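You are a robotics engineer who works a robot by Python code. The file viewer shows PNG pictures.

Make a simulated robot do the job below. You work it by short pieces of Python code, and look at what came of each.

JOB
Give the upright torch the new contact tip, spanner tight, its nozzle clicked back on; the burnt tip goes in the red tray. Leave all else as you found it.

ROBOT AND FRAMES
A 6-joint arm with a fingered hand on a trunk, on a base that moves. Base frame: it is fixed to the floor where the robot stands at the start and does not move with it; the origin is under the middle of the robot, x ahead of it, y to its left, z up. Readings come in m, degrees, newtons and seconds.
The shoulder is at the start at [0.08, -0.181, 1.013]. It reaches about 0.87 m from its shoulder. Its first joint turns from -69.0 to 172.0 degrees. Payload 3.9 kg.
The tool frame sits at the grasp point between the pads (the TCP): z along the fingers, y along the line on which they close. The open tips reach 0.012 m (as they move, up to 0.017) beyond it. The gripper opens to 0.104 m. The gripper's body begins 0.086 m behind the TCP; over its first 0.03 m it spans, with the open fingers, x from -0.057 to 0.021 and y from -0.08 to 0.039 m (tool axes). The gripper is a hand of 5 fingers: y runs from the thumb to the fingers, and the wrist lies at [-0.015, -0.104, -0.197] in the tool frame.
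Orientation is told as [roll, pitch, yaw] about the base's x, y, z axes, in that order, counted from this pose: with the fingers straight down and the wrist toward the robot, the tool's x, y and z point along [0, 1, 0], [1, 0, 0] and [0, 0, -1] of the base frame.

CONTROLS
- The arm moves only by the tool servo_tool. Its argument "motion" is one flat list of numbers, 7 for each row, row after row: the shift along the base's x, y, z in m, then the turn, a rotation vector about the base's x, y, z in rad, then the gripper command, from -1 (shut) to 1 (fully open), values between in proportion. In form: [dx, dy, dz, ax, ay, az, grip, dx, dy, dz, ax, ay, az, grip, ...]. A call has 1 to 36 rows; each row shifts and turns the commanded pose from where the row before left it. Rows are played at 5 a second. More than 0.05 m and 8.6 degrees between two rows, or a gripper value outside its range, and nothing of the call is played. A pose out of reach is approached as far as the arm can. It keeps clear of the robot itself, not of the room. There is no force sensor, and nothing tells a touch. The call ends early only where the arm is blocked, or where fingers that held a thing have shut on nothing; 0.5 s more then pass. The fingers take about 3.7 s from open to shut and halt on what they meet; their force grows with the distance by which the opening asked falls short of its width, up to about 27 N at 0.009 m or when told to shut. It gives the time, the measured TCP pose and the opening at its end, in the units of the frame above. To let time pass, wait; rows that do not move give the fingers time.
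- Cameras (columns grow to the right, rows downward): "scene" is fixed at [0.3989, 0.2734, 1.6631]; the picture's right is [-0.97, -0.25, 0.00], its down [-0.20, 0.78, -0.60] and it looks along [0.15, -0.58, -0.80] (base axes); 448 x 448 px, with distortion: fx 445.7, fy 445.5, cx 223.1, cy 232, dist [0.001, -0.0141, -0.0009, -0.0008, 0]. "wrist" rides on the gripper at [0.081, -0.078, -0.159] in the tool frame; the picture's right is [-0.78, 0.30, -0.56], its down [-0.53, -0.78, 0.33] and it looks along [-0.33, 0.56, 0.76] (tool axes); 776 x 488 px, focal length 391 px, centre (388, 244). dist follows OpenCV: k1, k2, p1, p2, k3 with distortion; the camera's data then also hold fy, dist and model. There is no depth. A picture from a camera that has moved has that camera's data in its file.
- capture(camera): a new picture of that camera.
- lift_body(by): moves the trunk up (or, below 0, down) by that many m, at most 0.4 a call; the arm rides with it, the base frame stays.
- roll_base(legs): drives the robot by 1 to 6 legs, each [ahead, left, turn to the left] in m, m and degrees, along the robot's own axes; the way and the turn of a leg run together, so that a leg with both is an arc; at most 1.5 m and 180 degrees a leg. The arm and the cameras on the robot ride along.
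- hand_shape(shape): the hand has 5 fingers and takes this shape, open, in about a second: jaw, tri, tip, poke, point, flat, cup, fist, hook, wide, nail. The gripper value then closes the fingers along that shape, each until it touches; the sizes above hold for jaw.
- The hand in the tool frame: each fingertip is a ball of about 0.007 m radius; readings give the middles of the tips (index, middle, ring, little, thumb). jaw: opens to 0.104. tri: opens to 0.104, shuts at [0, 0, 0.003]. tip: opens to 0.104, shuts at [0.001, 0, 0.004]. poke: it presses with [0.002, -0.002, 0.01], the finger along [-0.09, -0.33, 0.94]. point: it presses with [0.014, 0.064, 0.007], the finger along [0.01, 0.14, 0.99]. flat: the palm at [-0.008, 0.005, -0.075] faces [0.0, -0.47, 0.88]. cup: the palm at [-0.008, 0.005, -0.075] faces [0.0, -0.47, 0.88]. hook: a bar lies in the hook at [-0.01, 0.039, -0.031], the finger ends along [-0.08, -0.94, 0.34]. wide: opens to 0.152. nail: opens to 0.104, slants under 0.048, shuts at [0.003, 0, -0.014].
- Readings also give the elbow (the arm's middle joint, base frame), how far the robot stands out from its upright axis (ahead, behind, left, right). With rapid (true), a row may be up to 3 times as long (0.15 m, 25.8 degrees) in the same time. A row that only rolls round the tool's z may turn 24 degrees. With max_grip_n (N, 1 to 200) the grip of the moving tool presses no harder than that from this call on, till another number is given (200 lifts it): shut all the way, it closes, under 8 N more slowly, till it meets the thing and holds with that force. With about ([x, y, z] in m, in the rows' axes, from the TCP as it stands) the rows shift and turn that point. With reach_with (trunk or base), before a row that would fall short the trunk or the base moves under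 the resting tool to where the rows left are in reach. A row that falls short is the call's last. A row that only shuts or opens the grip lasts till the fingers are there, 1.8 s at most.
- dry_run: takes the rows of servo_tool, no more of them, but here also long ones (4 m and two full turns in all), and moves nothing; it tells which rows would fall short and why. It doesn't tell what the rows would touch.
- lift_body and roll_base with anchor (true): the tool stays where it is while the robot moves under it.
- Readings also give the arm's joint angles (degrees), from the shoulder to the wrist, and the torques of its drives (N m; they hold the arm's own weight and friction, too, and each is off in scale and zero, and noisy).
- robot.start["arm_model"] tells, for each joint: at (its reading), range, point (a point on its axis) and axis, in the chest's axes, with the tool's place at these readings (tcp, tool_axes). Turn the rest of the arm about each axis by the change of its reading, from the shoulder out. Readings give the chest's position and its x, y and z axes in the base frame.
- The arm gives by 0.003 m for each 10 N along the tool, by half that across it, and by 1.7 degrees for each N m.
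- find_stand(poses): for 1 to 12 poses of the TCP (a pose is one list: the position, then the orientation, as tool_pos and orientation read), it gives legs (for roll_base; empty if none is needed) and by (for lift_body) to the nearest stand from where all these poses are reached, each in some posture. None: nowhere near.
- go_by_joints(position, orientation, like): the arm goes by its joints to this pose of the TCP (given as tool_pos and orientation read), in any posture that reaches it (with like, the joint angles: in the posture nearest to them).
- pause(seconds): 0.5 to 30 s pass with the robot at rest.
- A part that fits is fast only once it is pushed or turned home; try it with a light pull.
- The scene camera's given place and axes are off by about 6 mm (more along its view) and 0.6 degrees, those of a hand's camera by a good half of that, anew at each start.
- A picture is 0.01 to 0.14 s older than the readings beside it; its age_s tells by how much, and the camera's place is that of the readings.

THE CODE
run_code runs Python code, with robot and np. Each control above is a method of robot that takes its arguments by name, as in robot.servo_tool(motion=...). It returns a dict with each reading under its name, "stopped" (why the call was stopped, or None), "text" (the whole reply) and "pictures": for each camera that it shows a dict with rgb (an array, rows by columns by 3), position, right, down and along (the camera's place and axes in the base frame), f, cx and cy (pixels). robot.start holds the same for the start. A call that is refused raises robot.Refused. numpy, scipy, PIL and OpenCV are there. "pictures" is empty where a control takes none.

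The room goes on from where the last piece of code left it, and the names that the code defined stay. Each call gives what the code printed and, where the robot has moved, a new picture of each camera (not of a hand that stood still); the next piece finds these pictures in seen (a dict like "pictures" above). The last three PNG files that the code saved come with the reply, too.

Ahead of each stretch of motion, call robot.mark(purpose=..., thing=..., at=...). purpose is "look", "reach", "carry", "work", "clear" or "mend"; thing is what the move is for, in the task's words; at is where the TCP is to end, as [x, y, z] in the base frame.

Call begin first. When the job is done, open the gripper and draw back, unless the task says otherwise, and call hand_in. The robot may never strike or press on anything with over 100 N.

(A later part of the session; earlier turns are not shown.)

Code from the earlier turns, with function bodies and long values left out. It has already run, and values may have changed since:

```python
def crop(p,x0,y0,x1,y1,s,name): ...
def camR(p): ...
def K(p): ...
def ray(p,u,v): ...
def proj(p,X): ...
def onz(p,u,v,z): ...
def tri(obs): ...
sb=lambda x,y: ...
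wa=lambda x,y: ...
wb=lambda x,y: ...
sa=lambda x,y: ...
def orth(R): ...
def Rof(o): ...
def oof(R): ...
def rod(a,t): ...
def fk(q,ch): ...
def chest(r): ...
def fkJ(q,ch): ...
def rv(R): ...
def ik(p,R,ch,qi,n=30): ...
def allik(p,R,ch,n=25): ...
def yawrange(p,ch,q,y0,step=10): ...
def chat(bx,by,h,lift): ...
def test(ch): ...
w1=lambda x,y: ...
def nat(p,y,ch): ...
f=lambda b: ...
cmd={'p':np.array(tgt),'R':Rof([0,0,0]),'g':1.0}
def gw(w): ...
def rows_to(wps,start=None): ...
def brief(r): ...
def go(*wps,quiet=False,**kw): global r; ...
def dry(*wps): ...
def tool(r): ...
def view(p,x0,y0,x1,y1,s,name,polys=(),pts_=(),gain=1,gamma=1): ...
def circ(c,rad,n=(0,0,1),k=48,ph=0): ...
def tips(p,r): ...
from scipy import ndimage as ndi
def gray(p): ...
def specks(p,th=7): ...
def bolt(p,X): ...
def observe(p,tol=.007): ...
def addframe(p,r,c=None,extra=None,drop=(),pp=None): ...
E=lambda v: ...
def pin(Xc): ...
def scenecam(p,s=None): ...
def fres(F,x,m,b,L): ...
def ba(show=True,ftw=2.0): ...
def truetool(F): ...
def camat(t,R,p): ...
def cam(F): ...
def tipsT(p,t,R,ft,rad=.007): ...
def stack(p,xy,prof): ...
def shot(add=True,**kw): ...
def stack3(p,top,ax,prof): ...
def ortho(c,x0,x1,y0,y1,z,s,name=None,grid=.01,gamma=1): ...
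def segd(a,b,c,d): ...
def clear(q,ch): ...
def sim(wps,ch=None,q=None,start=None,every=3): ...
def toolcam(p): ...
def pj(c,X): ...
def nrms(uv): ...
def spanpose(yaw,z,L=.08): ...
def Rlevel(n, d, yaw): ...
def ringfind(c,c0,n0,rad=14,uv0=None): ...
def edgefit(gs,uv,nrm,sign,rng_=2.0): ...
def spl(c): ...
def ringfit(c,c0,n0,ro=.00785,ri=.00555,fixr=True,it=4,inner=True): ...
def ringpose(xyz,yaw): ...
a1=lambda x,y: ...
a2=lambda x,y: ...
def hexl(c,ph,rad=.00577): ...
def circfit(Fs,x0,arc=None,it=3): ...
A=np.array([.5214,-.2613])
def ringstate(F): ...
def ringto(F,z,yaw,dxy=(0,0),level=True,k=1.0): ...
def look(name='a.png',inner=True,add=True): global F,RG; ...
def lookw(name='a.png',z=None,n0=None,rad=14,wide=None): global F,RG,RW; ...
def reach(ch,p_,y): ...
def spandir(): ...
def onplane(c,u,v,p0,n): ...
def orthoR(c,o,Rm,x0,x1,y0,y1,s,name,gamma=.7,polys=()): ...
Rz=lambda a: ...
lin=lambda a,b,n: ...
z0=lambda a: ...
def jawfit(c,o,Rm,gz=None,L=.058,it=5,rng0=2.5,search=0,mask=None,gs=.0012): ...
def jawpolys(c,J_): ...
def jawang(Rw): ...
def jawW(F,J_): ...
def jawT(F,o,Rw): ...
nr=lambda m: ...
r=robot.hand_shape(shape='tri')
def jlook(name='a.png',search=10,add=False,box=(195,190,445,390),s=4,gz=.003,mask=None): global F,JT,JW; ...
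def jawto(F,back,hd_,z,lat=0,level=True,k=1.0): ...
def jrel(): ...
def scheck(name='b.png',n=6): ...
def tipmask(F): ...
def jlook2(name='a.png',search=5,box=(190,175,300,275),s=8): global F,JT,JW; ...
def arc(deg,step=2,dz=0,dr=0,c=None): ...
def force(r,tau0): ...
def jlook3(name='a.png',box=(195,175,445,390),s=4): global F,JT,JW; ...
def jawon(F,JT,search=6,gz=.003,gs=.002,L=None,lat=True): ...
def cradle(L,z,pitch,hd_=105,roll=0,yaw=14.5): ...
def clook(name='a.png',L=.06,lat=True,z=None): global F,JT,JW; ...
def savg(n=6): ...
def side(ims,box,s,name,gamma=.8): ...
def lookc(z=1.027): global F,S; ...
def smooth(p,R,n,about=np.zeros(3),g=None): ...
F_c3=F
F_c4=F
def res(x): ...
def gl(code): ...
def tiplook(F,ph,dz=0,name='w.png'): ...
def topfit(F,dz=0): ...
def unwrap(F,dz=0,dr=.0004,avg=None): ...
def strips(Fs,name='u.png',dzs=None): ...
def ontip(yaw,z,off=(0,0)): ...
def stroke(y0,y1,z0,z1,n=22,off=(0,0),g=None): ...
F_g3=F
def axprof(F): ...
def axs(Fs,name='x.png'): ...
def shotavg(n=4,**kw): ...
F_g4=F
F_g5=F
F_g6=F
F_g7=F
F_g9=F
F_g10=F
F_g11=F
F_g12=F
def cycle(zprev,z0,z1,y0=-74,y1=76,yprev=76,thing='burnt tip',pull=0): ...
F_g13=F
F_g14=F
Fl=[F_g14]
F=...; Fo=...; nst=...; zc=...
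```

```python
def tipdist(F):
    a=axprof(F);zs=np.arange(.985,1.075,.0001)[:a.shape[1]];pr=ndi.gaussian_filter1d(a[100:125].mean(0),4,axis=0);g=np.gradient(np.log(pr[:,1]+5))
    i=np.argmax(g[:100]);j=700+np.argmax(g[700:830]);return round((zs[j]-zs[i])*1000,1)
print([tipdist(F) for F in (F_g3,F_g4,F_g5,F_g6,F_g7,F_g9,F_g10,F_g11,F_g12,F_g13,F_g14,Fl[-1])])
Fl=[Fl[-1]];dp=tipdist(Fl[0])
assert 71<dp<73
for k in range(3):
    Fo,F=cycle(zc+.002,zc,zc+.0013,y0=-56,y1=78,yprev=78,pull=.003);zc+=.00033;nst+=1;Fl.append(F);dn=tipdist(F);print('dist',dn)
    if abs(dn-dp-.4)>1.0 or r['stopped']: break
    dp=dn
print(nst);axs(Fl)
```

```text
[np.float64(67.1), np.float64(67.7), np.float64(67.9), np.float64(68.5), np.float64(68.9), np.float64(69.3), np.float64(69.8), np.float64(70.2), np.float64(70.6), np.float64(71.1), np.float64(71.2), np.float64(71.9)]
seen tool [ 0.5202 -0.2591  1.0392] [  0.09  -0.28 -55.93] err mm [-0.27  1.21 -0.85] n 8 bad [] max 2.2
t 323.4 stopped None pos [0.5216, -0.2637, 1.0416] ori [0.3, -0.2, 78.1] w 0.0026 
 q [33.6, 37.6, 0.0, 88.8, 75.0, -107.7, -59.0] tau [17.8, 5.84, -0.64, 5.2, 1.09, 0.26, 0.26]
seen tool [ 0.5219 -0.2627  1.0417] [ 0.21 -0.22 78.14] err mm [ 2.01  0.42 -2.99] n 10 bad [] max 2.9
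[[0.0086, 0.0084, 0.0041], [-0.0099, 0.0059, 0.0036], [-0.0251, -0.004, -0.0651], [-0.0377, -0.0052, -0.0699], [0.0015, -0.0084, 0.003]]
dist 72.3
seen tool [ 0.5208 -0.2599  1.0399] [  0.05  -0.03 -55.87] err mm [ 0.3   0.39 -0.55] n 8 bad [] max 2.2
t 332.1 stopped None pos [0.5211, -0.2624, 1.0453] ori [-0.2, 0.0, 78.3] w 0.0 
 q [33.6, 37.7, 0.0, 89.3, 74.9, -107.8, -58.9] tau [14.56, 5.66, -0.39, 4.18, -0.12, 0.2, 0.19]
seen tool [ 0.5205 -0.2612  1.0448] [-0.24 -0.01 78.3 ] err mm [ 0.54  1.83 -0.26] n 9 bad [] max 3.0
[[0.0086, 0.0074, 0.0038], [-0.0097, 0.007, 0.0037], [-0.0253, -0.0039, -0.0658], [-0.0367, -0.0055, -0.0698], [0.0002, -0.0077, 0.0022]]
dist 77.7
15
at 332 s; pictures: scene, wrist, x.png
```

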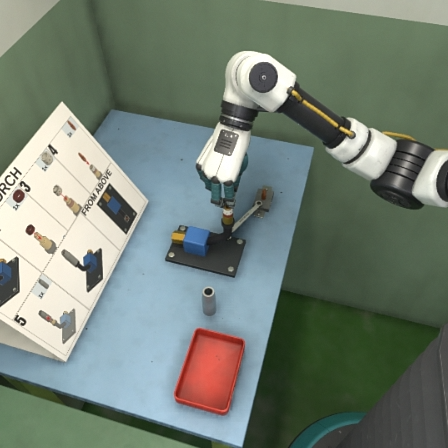

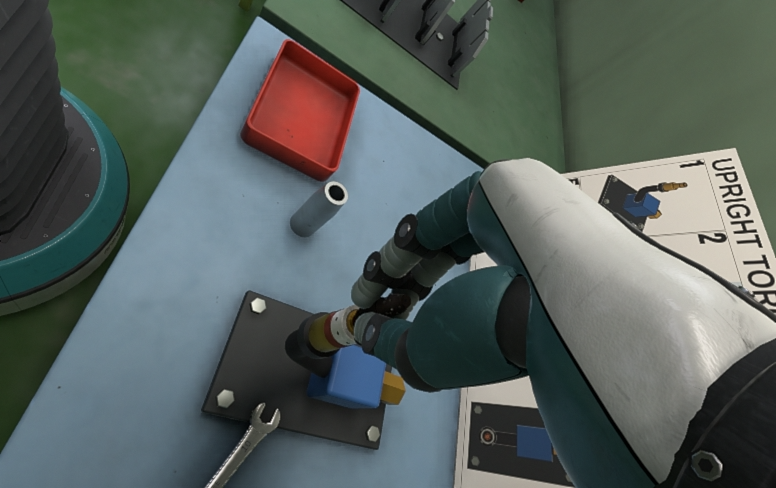

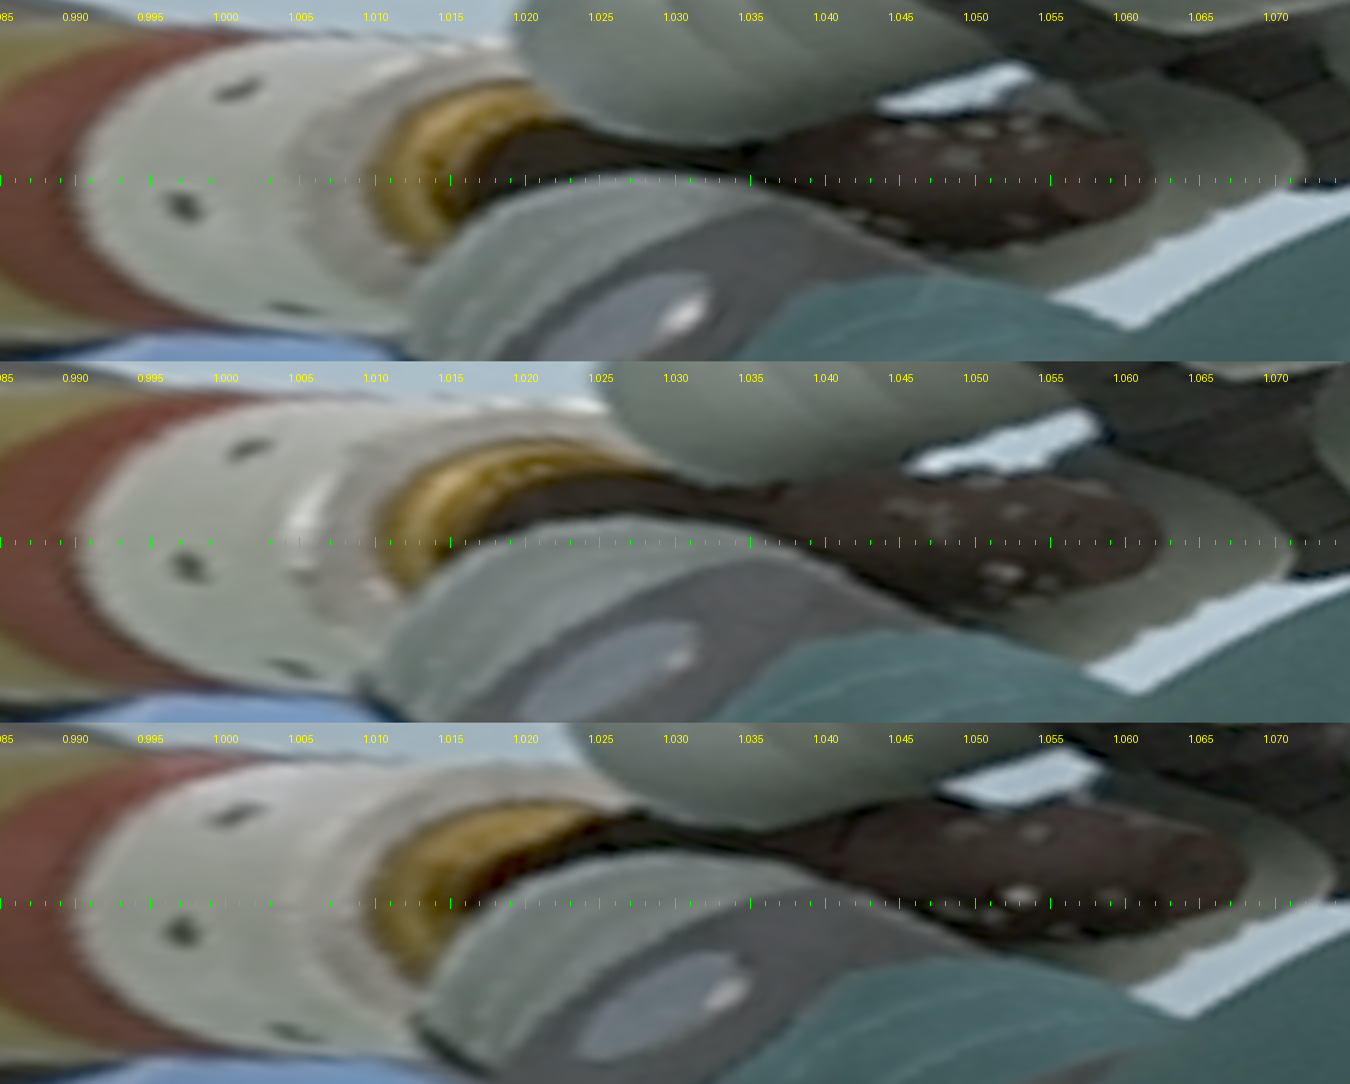

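```python
F_free=F
robot.mark(purpose='carry',thing='burnt tip',at=[.491,.005,.877])
go(dict(p=cmd['p']+[0,0,.014],n=3),dict(p=cmd['p']+[.002,.028,.02],o=[0,0,76],n=3))
F=shotavg(drop=['noz'],add=False);F_sock=F;c=cam(F)
view(c,290,250,440,400,7,'w.png',[pj(c,circ([*A,1.0228],.003))],gamma=.6)
S=savg();view(S,200,175,255,240,14,'s.png',gamma=.7)
W=[dict(p=[.505,-.08,1.03],o=[0,0,72]),dict(p=[.492,0,.95],o=[0,0,70]),dict(p=[.491,.005,.877],o=[0,0,70])]
sim(W,every=2);print(r['fingertips'])
```

```text
t 333.7 stopped None pos [0.5222, -0.2339, 1.0662] ori [0.0, -0.1, 76.1] w 0.0 
 q [34.5, 35.2, 0.0, 94.3, 73.5, -108.9, -51.6] tau [14.59, 5.6, -0.56, 4.18, 0.05, 0.21, 0.09]
seen tool [ 0.5227 -0.2331  1.0654] [-0.08 -0.04 76.06] err mm [0.8  2.01 0.38] n 10 bad [] max 1.6
[ 0.5195 -0.2129  1.0601] [ 0.  0. 75.] [  33.   33.    0.   97.   72. -108.  -50.] e 0.0 m 6 sv 0.097 [169, 162, 164, 52, 161]
[ 0.5147 -0.1686  1.05  ] [ 0.  0. 74.] [  31.   27.    0.  102.   66. -109.  -46.] e 0.0 m 6 sv 0.103 [161, 153, 147, 63, 160]
[ 0.5098 -0.1243  1.04  ] [ 0.  0. 73.] [  29.   19.    0.  106.   58. -111.  -44.] e 0.0 m 4 sv 0.106 [163, 156, 140, 89, 170]
[ 0.505 -0.08   1.03 ] [ 0.  0. 72.] [  28.    9.    0.  108.   48. -113.  -44.] e 0.0 m 2 sv 0.106 [180, 172, 145, 119, 191]
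[ 0.4998 -0.048   0.998 ] [ 0.  0. 71.] [  25.    2.    0.  107.   39. -111.  -48.] e 0.0 m 4 sv 0.109 [208, 184, 136, 128, 199]
[ 0.4946 -0.016   0.966 ] [ 0.  0. 70.] [  22.   -5.    0.  104.   30. -107.  -52.] e 0.0 m 8 sv 0.115 [241, 198, 139, 138, 216]
[0.4917 0.0017 0.9257] [ 0.  0. 70.] [  19.   -8.    0.  100.   26. -101.  -56.] e 0.0 m 14 sv 0.124 [262, 196, 135, 135, 225]
[0.491 0.005 0.877] [ 0.  0. 70.] [ 17.  -8.   0.  94.  26. -93. -60.] e 0.0 m 15 sv 0.135 [269, 184, 127, 127, 227]
[[0.0086, 0.0074, 0.0038], [-0.0097, 0.007, 0.0037], [-0.0253, -0.0039, -0.0658], [-0.0367, -0.0055, -0.0698], [0.0002, -0.0077, 0.0022]]
at 334 s; pictures: scene, wrist, w.png, s.png
```

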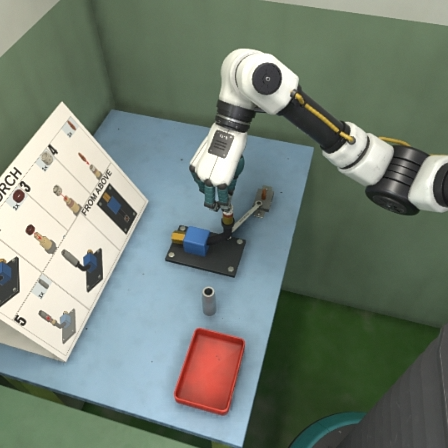

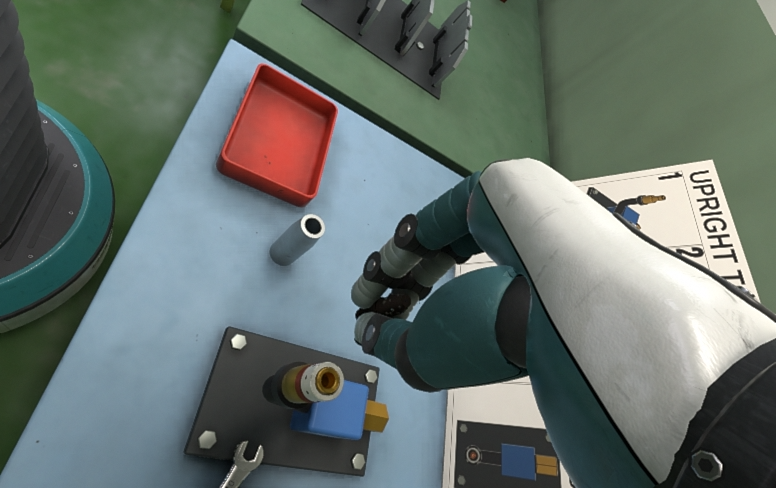

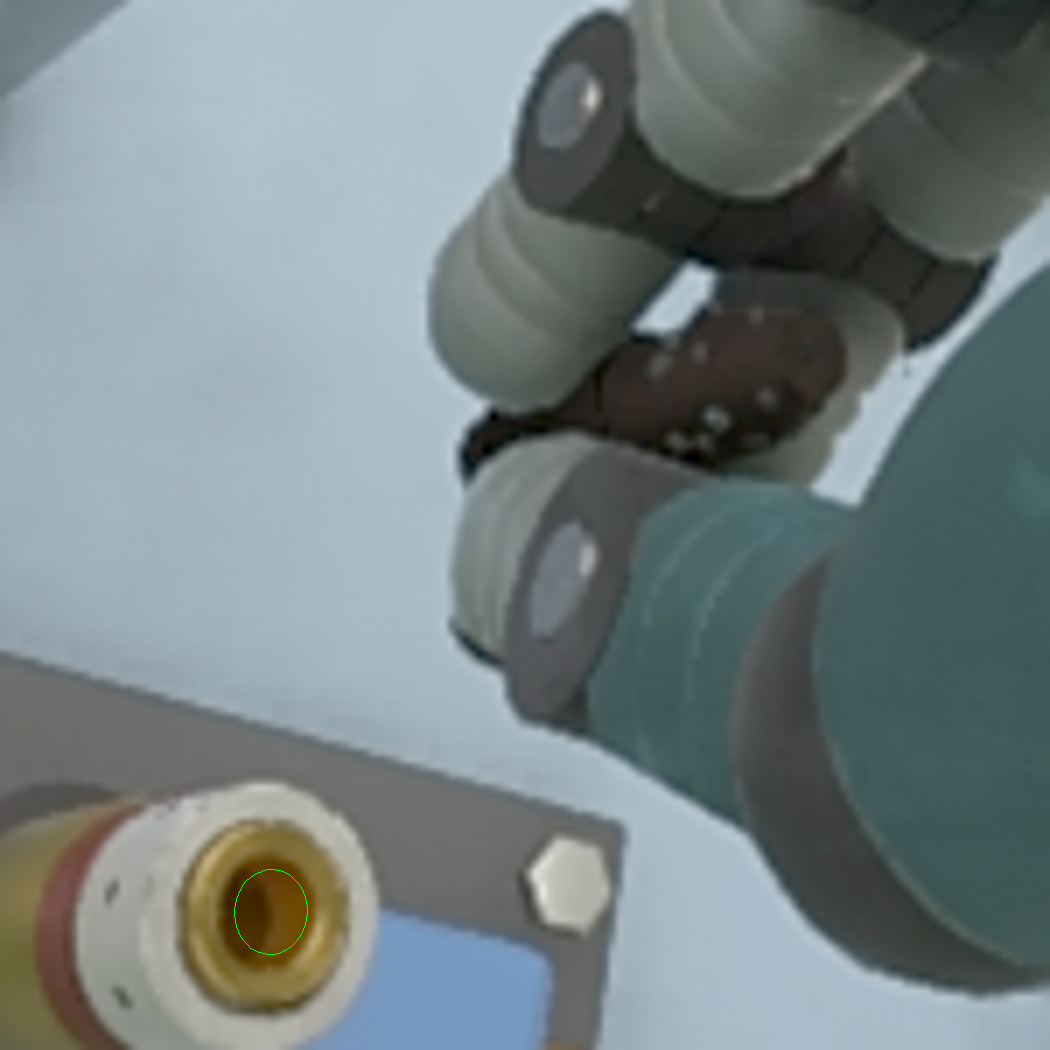

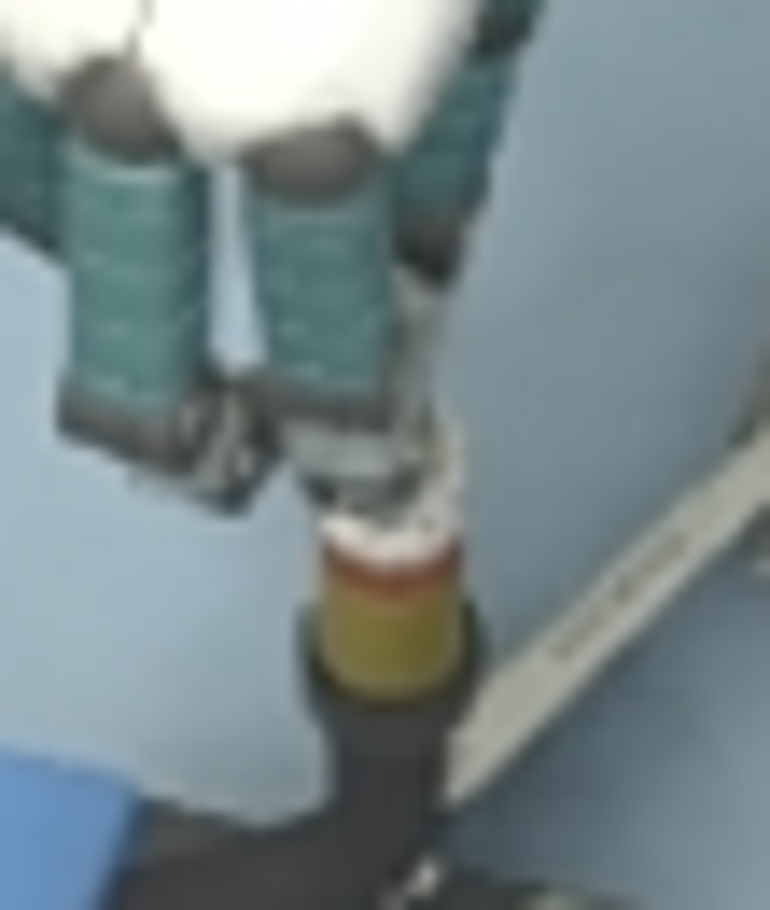

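```python
go(dict(W[0],v=.03),dict(W[1],v=.03),dict(p=[.491,.004,.895],n=3),dict(p=[.491,.005,.877],n=3))
F=shot(add=False);view(F['p'],250,200,520,430,4,'a.png',gamma=.7)
robot.mark(purpose='clear',thing='burnt tip',at=[.491,-.005,.95])
go(dict(g=gw(.026),gnow=True,n=1),dict(p=[.491,.003,.905],n=3),dict(p=[.489,-.01,.955],o=[0,0,66],n=3))
S=savg();view(S,160,310,260,420,8,'s.png',gamma=.8)
```

```text
t 337.3 stopped None pos [0.4909, 0.0064, 0.8757] ori [0.1, -0.2, 70.1] w 0.0 
 q [17.0, -8.1, 0.0, 93.7, 25.5, -93.5, -59.9] tau [12.55, -1.36, -0.25, 5.14, -0.04, 0.22, 0.05]
seen tool [0.4916 0.0059 0.8755] [ 0.1  -0.15 70.12] err mm [ 0.6   0.94 -1.45] n 1 bad [] max 1.3
t 340.0 stopped None pos [0.4891, -0.0096, 0.9553] ori [-0.5, 0.0, 66.1] w 0.0287 
 q [19.3, -7.9, 0.0, 106.0, 25.0, -104.3, -50.6] tau [13.46, -1.18, -0.32, 4.27, -0.05, 0.17, 0.1]
at 340 s; pictures: scene, wrist, a.png, s.png
```

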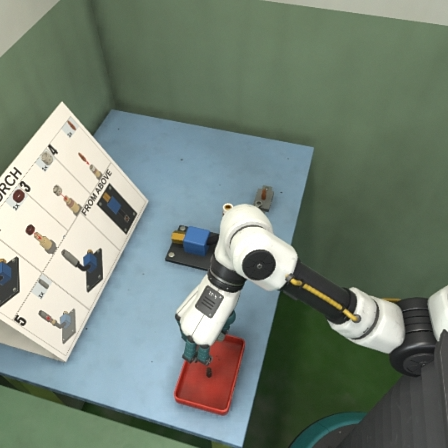

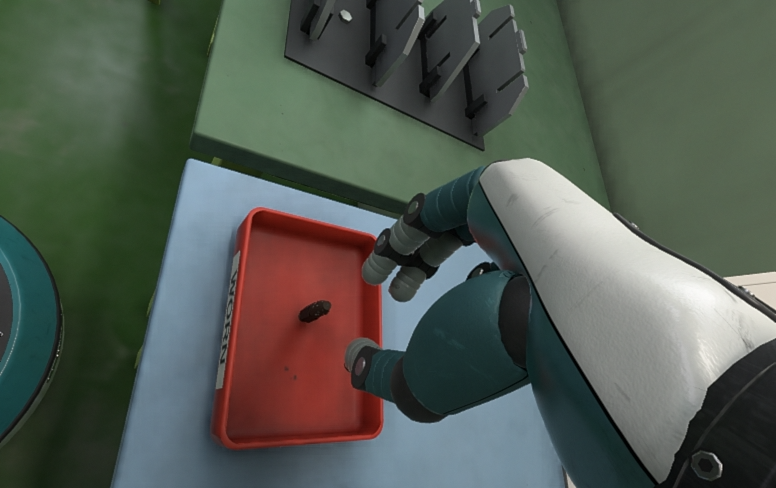

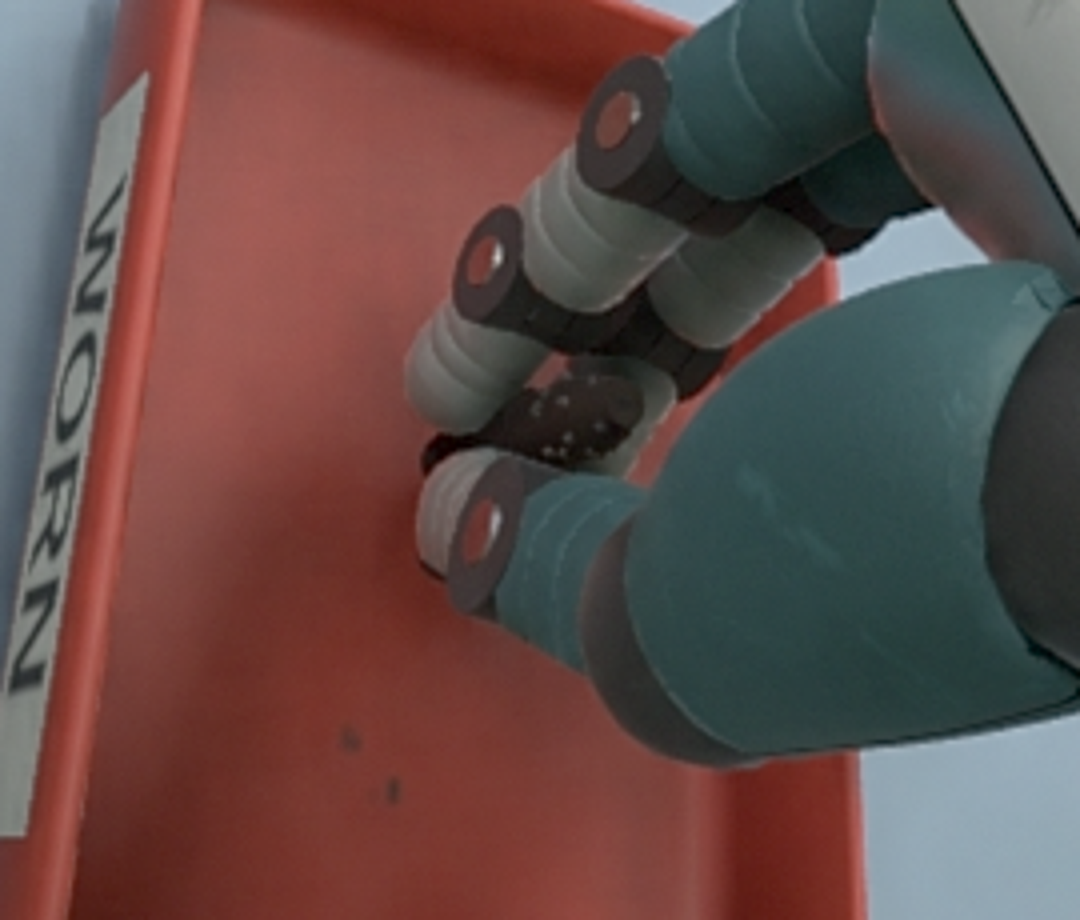

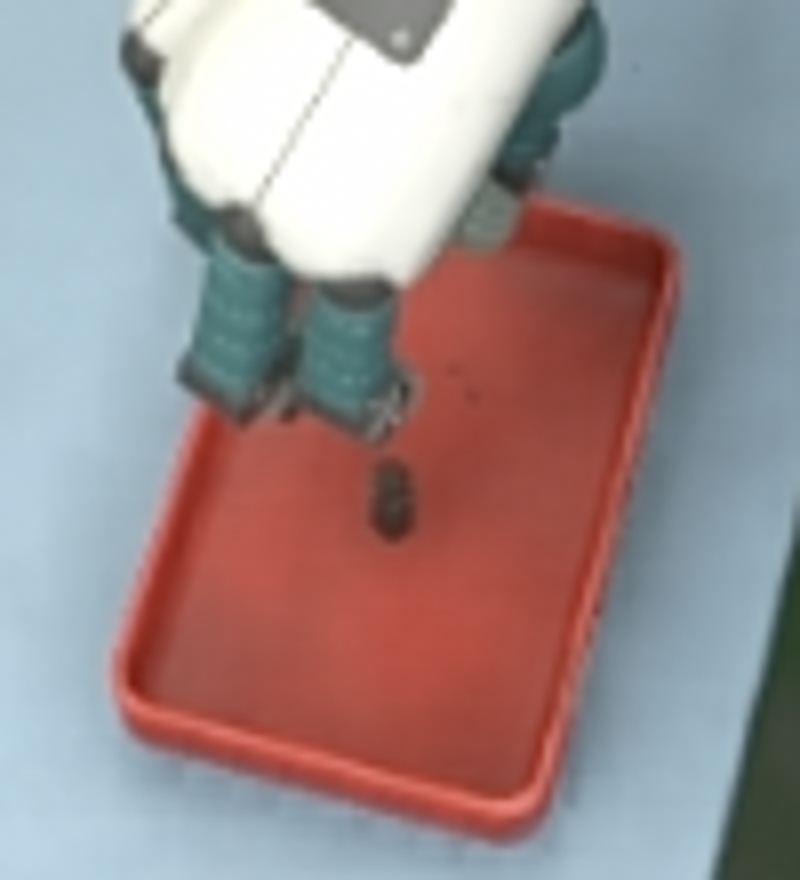

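```python
F=shotavg(add=False);F_tray=F;c=cam(F)
view(c,290,290,345,335,16,'w.png',gamma=.6)
NT=np.array([.4745,-.440,.8626])
def tipmodel(c,b,ph,ax=(0,0,1)):
    ax=np.array(ax,float);return [pj(c,circ(b+ax*.0305,.0028,ax)),pj(c,circ(b,.00577,ax,6,np.radians(ph))),pj(c,circ(b+ax*.0135,.00577,ax,6,np.radians(ph)))]
for Fx,nm,bx in ((F_c3,'a.png',(355,420,435,488)),(F_c4,'b.png',(405,425,485,488))):
    cc=cam(Fx);view(cc,*bx,12,nm,tipmodel(cc,NT,0),gamma=.6)
```

```text
seen tool [ 0.4892 -0.0102  0.9555] [-0.44  0.05 66.09] err mm [ 0.21 -0.19  0.48] n 0 bad [] max 0.8
at 340 s; pictures: w.png, a.png, b.png
```

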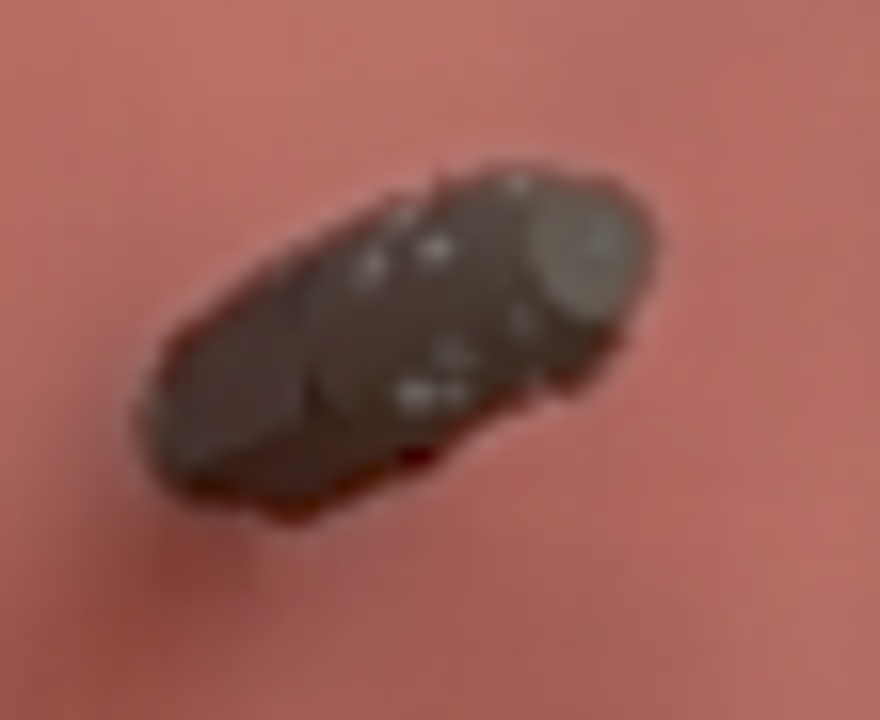

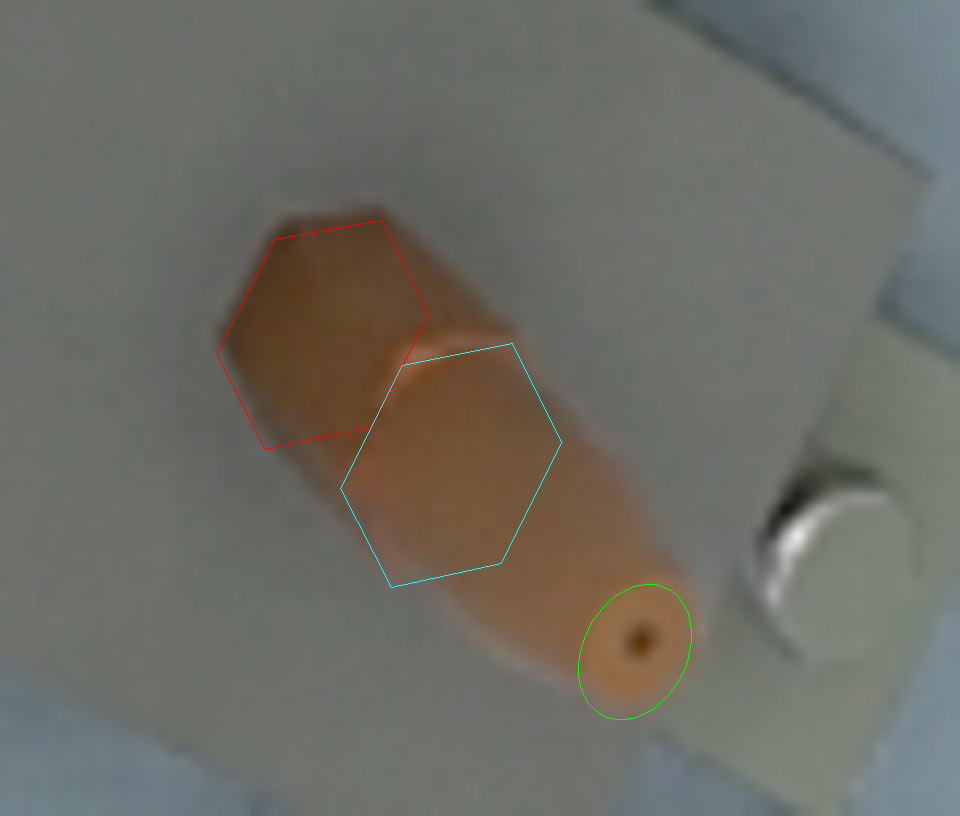

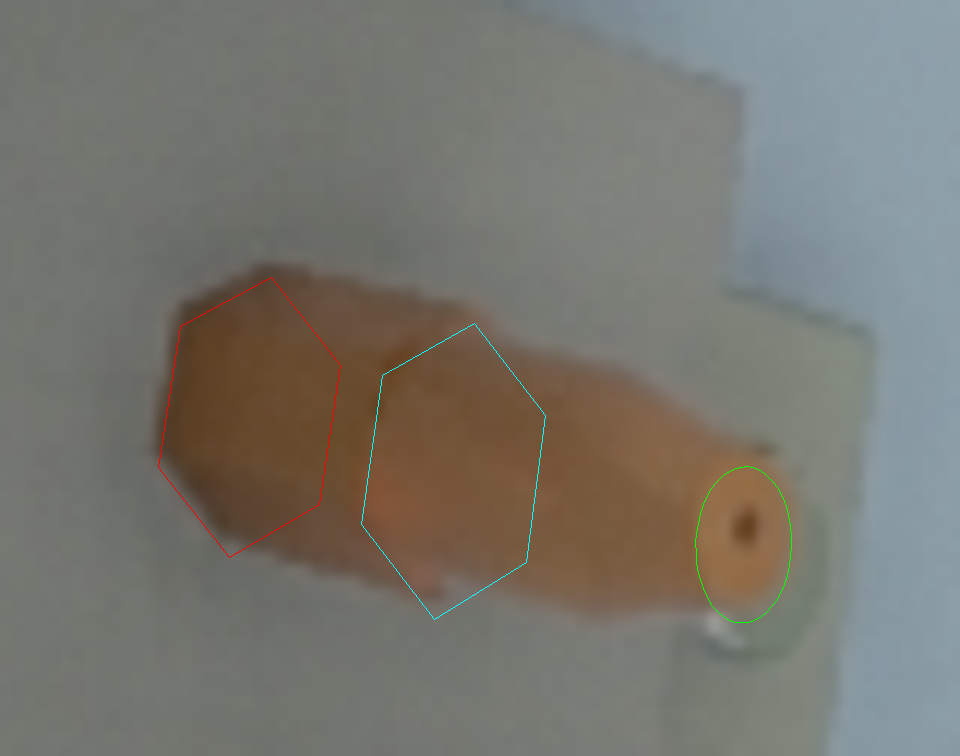

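```python
sc=scenecam(S);c=cam(F_tray)
X=tri([(c,326.7,305.1),(sc,208.4,368.3)]);print(X)
tp_=onz(c,326.7,305.1,.891);b=tp_-[0,0,.0305];print(tp_)
view(c,290,290,345,335,16,'w.png',tipmodel(c,b,35)+[pj(c,circ(b-[0,0,.006],.003)),pj(c,circ(b-[0,0,.009],.003))],gamma=.6)
ct=toolcam(F_sock['p']);tp_=onz(ct,290+808/7-.5,250+362/7-.5,-.0188);print(tp_)
ax=tp_-[0,.0012,.003];ax/=np.linalg.norm(ax);b=tp_-.0305*ax
view(ct,340,280,425,335,14,'a.png',tipmodel(ct,b,0,ax)+[pj(ct,circ(b-ax*.006,.003,ax)),pj(ct,circ(b-ax*.009,.003,ax))],gamma=.5)
NT=np.array([.4752,-.440,.8626])
W=[dict(p=[.475,-.08,1.02],o=[0,0,52]),dict(p=[.455,-.24,1.05],o=[0,0,15]),dict(p=[.465,-.39,1.0],o=[0,0,-20]),dict(p=[.4745,-.4395,.915],o=[0,0,-32]),dict(p=[.4745,-.4395,.876])]
sim(W,every=2)
```

```text
(array([0.4916, 0.0079, 0.8897]), [0.001, 0.001])
[0.4919 0.0072 0.891 ]
[-0.0002  0.0017 -0.0188]
[ 0.4855 -0.0275  0.9712] [ 0.  0. 62.] [  19.   -4.    0.  109.   28. -105.  -45.] e 0.0 m 9 sv 0.107 [252, 203, 143, 139, 228]
[ 0.4785 -0.0625  1.0037] [ 0.  0. 55.] [  18.    2.    0.  117.   33. -107.  -35.] e 0.0 m 7 sv 0.092 [238, 206, 154, 130, 229]
[ 0.4721 -0.1029  1.0243] [ 0.  0. 47.] [  16.   12.    0.  122.   37. -105.  -23.] e 0.0 m 10 sv 0.081 [230, 206, 166, 107, 228]
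[ 0.4664 -0.1486  1.0329] [ 0.  0. 36.] [ 12.  23.   0. 126.  41. -98. -10.] e 0.0 m 17 sv 0.071 [240, 208, 175, 79, 221]
[ 0.4607 -0.1943  1.0414] [ 0.  0. 26.] [  7.  37.   0. 128.  44. -89.   4.] e 0.0 m 15 sv 0.059 [267, 215, 189, 66, 214]
[ 0.455 -0.24   1.05 ] [ 0.  0. 15.] [ -1.  54.   0. 129.  47. -77.  21.] e 0.0001 m 14 sv 0.039 [313, 220, 206, 71, 206]
[ 0.4579 -0.2829  1.0357] [0. 0. 5.] [ -8.  63.   0. 126.  44. -67.  33.] e 0.0 m 17 sv 0.027 [341, 207, 201, 70, 179]
[ 0.4607 -0.3257  1.0214] [ 0.  0. -5.] [-15.  70.   0. 122.  40. -59.  46.] e 0.0 m 22 sv 0.017 [360, 195, 194, 82, 152]
[ 0.4636 -0.3686  1.0071] [  0.   0. -15.] [-16.  70.   0. 116.  37. -59.  53.] e 0.0 m 27 sv 0.019 [363, 185, 185, 105, 127]
[ 0.4674 -0.4024  0.9787] [  0.   0. -23.] [-11.  60.   0. 109.  31. -63.  50.] e 0.0 m 34 sv 0.045 [343, 162, 162, 125, 99]
[ 0.4721 -0.4271  0.9362] [  0.   0. -29.] [ -6.  50.   0. 100.  24. -63.  46.] e 0.0 m 43 sv 0.075 [320, 136, 136, 141, 74]
[ 0.4745 -0.4395  0.8955] [  0.   0. -32.] [ -3.  44.   0.  92.  19. -60.  44.] e 0.0 m 51 sv 0.097 [307, 123, 123, 147, 67]
[ 0.4745 -0.4395  0.876 ] [  0.   0. -32.] [ -2.  41.   0.  89.  18. -58.  42.] e 0.0 m 55 sv 0.104 [303, 122, 122, 147, 67]
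at 340 s; pictures: w.png, a.png
```

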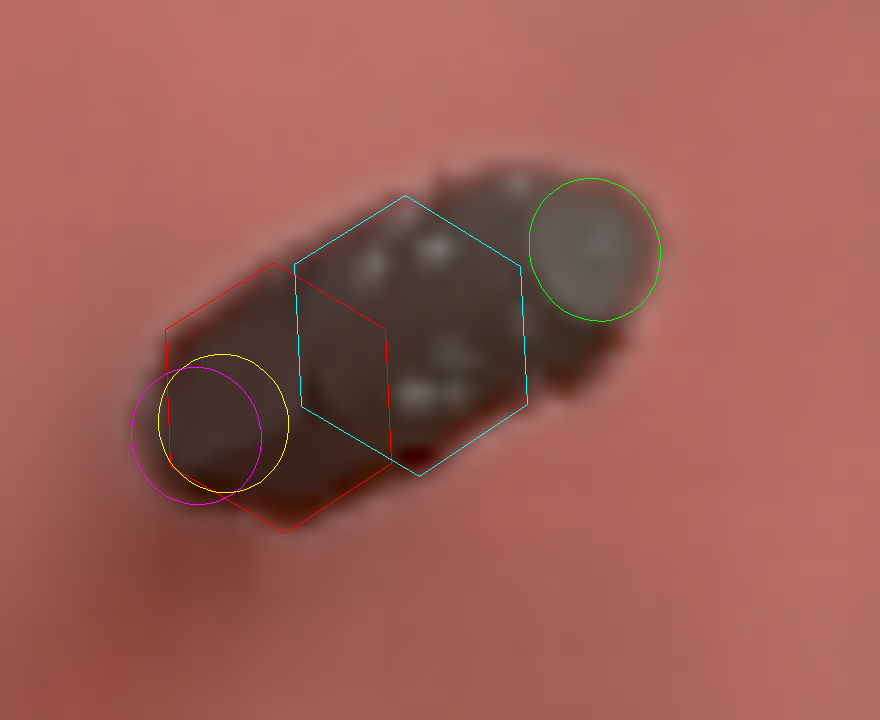

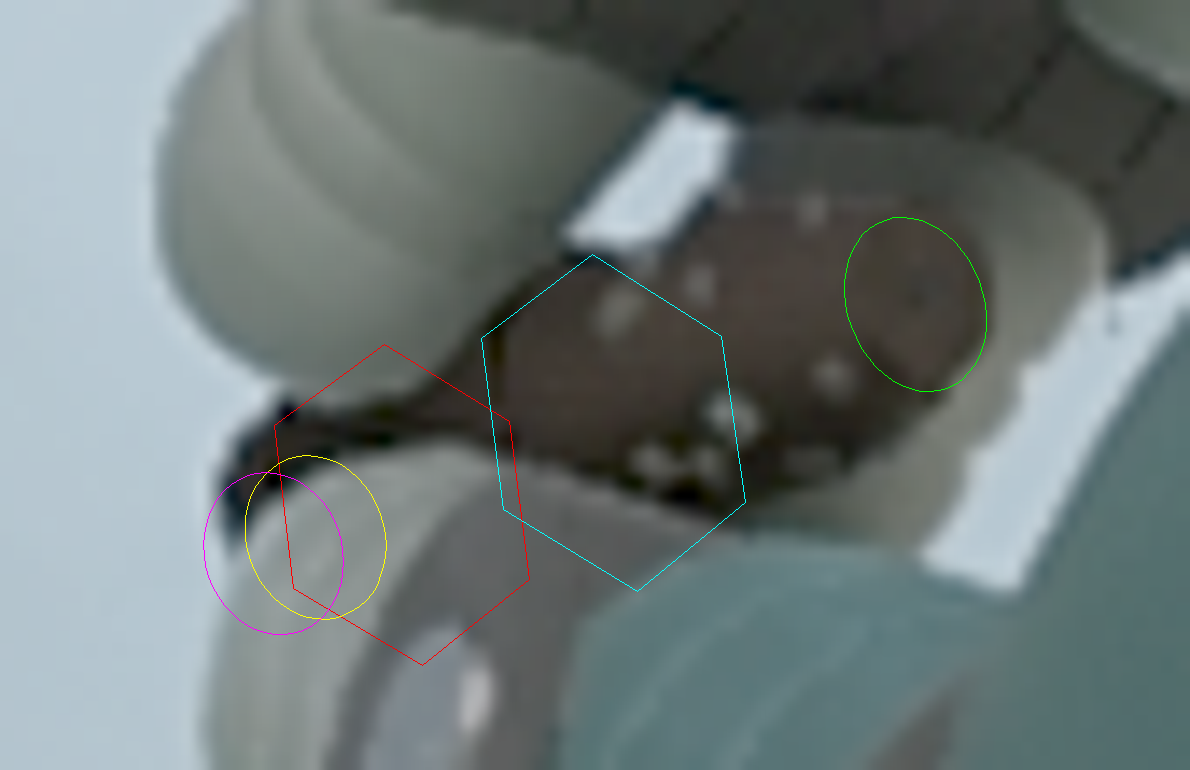

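```python
W=[dict(p=[.505,-.085,1.025],o=[0,0,52]),dict(p=[.522,-.2,1.062],o=[0,0,22]),dict(p=[.52,-.31,1.06],o=[0,0,-4]),dict(p=[.502,-.405,.995],o=[0,0,-25]),dict(p=[.478,-.437,.935],o=[0,0,-32],g=gw(.02)),dict(p=[.474,-.44,.912],n=2)]
sim(W,every=2)
robot.mark(purpose='reach',thing='new tip',at=[.4745,-.4395,.876])
go(*W)
F=shotavg(add=False);c=cam(F);F_n0=F
t,R=truetool(F)
view(c,270,240,440,400,6,'w.png',tipmodel(c,NT,-2),pts_=[pj(c,t+R@np.array(r['fingertips'][i])) for i in(0,1,4)],gamma=.6)
```

```text
[ 0.4922 -0.025   0.969 ] [ 0.  0. 63.] [  20.   -4.    0.  107.   28. -105.  -46.] e 0.0 m 10 sv 0.111 [248, 201, 141, 138, 224]
[ 0.4986 -0.055   0.997 ] [ 0.  0. 58.] [  21.    1.    0.  111.   32. -106.  -38.] e 0.0 m 9 sv 0.104 [227, 195, 143, 127, 217]
[ 0.505 -0.085  1.025] [ 0.  0. 52.] [  23.    7.    0.  113.   36. -106.  -30.] e 0.0 m 8 sv 0.098 [207, 191, 153, 115, 214]
[ 0.5118 -0.131   1.0398] [ 0.  0. 40.] [  22.   15.    0.  116.   37. -102.  -19.] e 0.0 m 13 sv 0.092 [198, 183, 159, 82, 205]
[ 0.5186 -0.177   1.0546] [ 0.  0. 28.] [ 21.  23.   0. 116.  37. -98.  -7.] e 0.0 m 16 sv 0.087 [198, 182, 170, 61, 195]
[ 0.5216 -0.222   1.0616] [ 0.  0. 17.] [ 20.  30.   0. 116.  37. -94.   3.] e 0.0 m 20 sv 0.081 [208, 183, 178, 52, 183]
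[ 0.5208 -0.266   1.0608] [0. 0. 6.] [ 17.  37.   0. 115.  36. -90.  12.] e 0.0 m 25 sv 0.075 [226, 182, 181, 54, 167]
[ 0.52 -0.31  1.06] [ 0.  0. -4.] [ 14.  43.   0. 113.  35. -86.  22.] e 0.0 m 28 sv 0.069 [244, 177, 177, 71, 152]
[ 0.5128 -0.348   1.034 ] [  0.   0. -12.] [  9.  47.   0. 110.  33. -80.  30.] e 0.0 m 33 sv 0.067 [267, 157, 157, 80, 122]
[ 0.5056 -0.386   1.008 ] [  0.   0. -21.] [  5.  49.   0. 106.  30. -75.  37.] e 0.0 m 37 sv 0.068 [283, 141, 141, 101, 97]
[ 0.494  -0.4157  0.975 ] [  0.   0. -27.] [  1.  50.   0. 102.  27. -70.  42.] e 0.0 m 42 sv 0.073 [296, 130, 130, 124, 78]
[ 0.478 -0.437  0.935] [  0.   0. -32.] [ -3.  49.   0.  98.  23. -65.  46.] e 0.0 m 46 sv 0.08 [310, 129, 129, 144, 71]
[ 0.474 -0.44   0.912] [  0.   0. -32.] [ -3.  46.   0.  95.  21. -62.  45.] e 0.0 m 49 sv 0.089 [311, 127, 127, 148, 69]
t 345.5 stopped None pos [0.4746, -0.4408, 0.9124] ori [0.0, 0.1, -31.6] w 0.0219 
 q [-4.4, 47.1, 0.0, 96.4, 21.0, -62.4, 46.1] tau [7.55, 9.7, -0.59, 3.78, -1.22, 0.34, 0.11]
seen tool [ 0.4735 -0.441   0.912 ] [ -0.03   0.11 -31.59] err mm [-0.49 -1.03  0.01] n 4 bad [] max 1.6
at 346 s; pictures: scene, wrist, w.png
```

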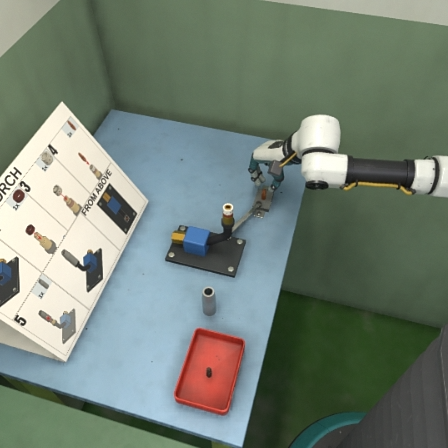

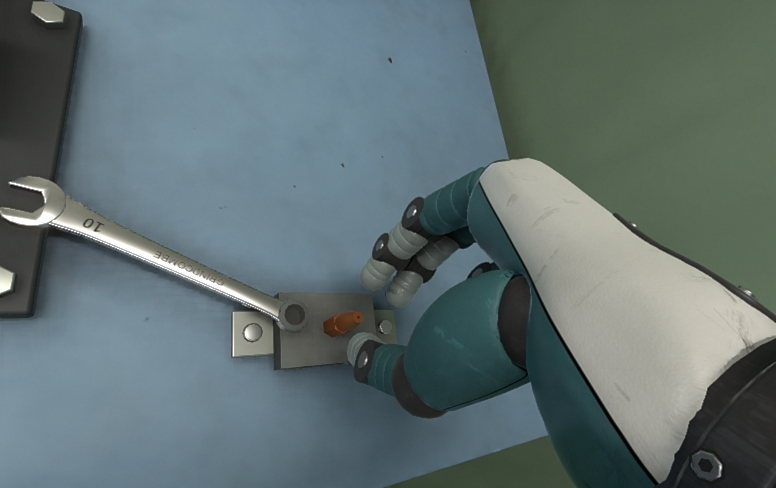

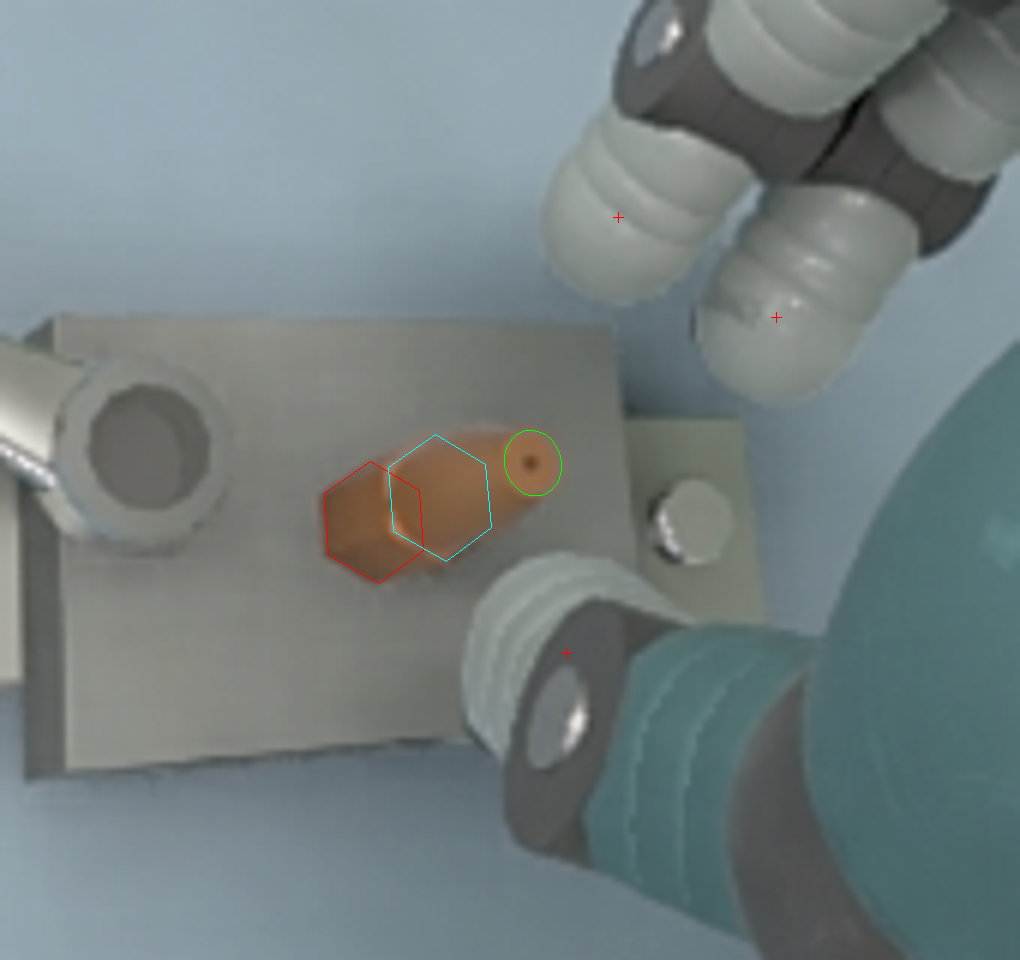

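```python
go(dict(p=[.4742,-.4387,.882],n=3),dict(p=[.4742,-.4387,.8762],g=gw(.017),n=2))
F=shotavg(add=False);F_n1=F;ct=toolcam(F['p'])
def orifice(F,uv,win=5):
    a=ndi.gaussian_filter(F['p']['rgb'][...,0].astype(float),.8)-ndi.gaussian_filter(F['p']['rgb'][...,0].astype(float),1.8)
    u,v=np.round(uv).astype(int);s=a[v-win:v+win+1,u-win:u+win+1];j,i=np.unravel_index(s.argmin(),s.shape);u+=i-win;v+=j-win
    return np.array([u+.5*(a[v,u-1]-a[v,u+1])/(a[v,u-1]-2*a[v,u]+a[v,u+1]),v+.5*(a[v-1,u]-a[v+1,u])/(a[v-1,u]-2*a[v,u]+a[v+1,u])])
c=cam(F);uv=orifice(F,pj(c,NT+[0,0,.0303]),3);X=onz(c,*uv,.8929);t,R=truetool(F);Xt=R.T@(X-t);print(uv,X,Xt)
view(c,320,250,450,380,7,'w.png',tipmodel(c,NT,-2),gamma=.6)
```

```text
t 347.0 stopped None pos [0.4737, -0.4404, 0.8756] ori [0.0, 0.1, -31.6] w 0.0176 
 q [-2.9, 41.8, 0.0, 90.9, 17.4, -58.7, 42.9] tau [8.26, 8.84, -0.09, 4.27, -1.35, 0.27, 0.12]
seen tool [ 0.4736 -0.4395  0.8766] [ -0.04   0.09 -31.58] err mm [-0.55 -0.78  0.38] n 4 bad [] max 1.8
[400.5128 302.1345] [ 0.4752 -0.4399  0.8929] [ 0.0004  0.0015 -0.0163]
at 347 s; pictures: scene, wrist, w.png
```

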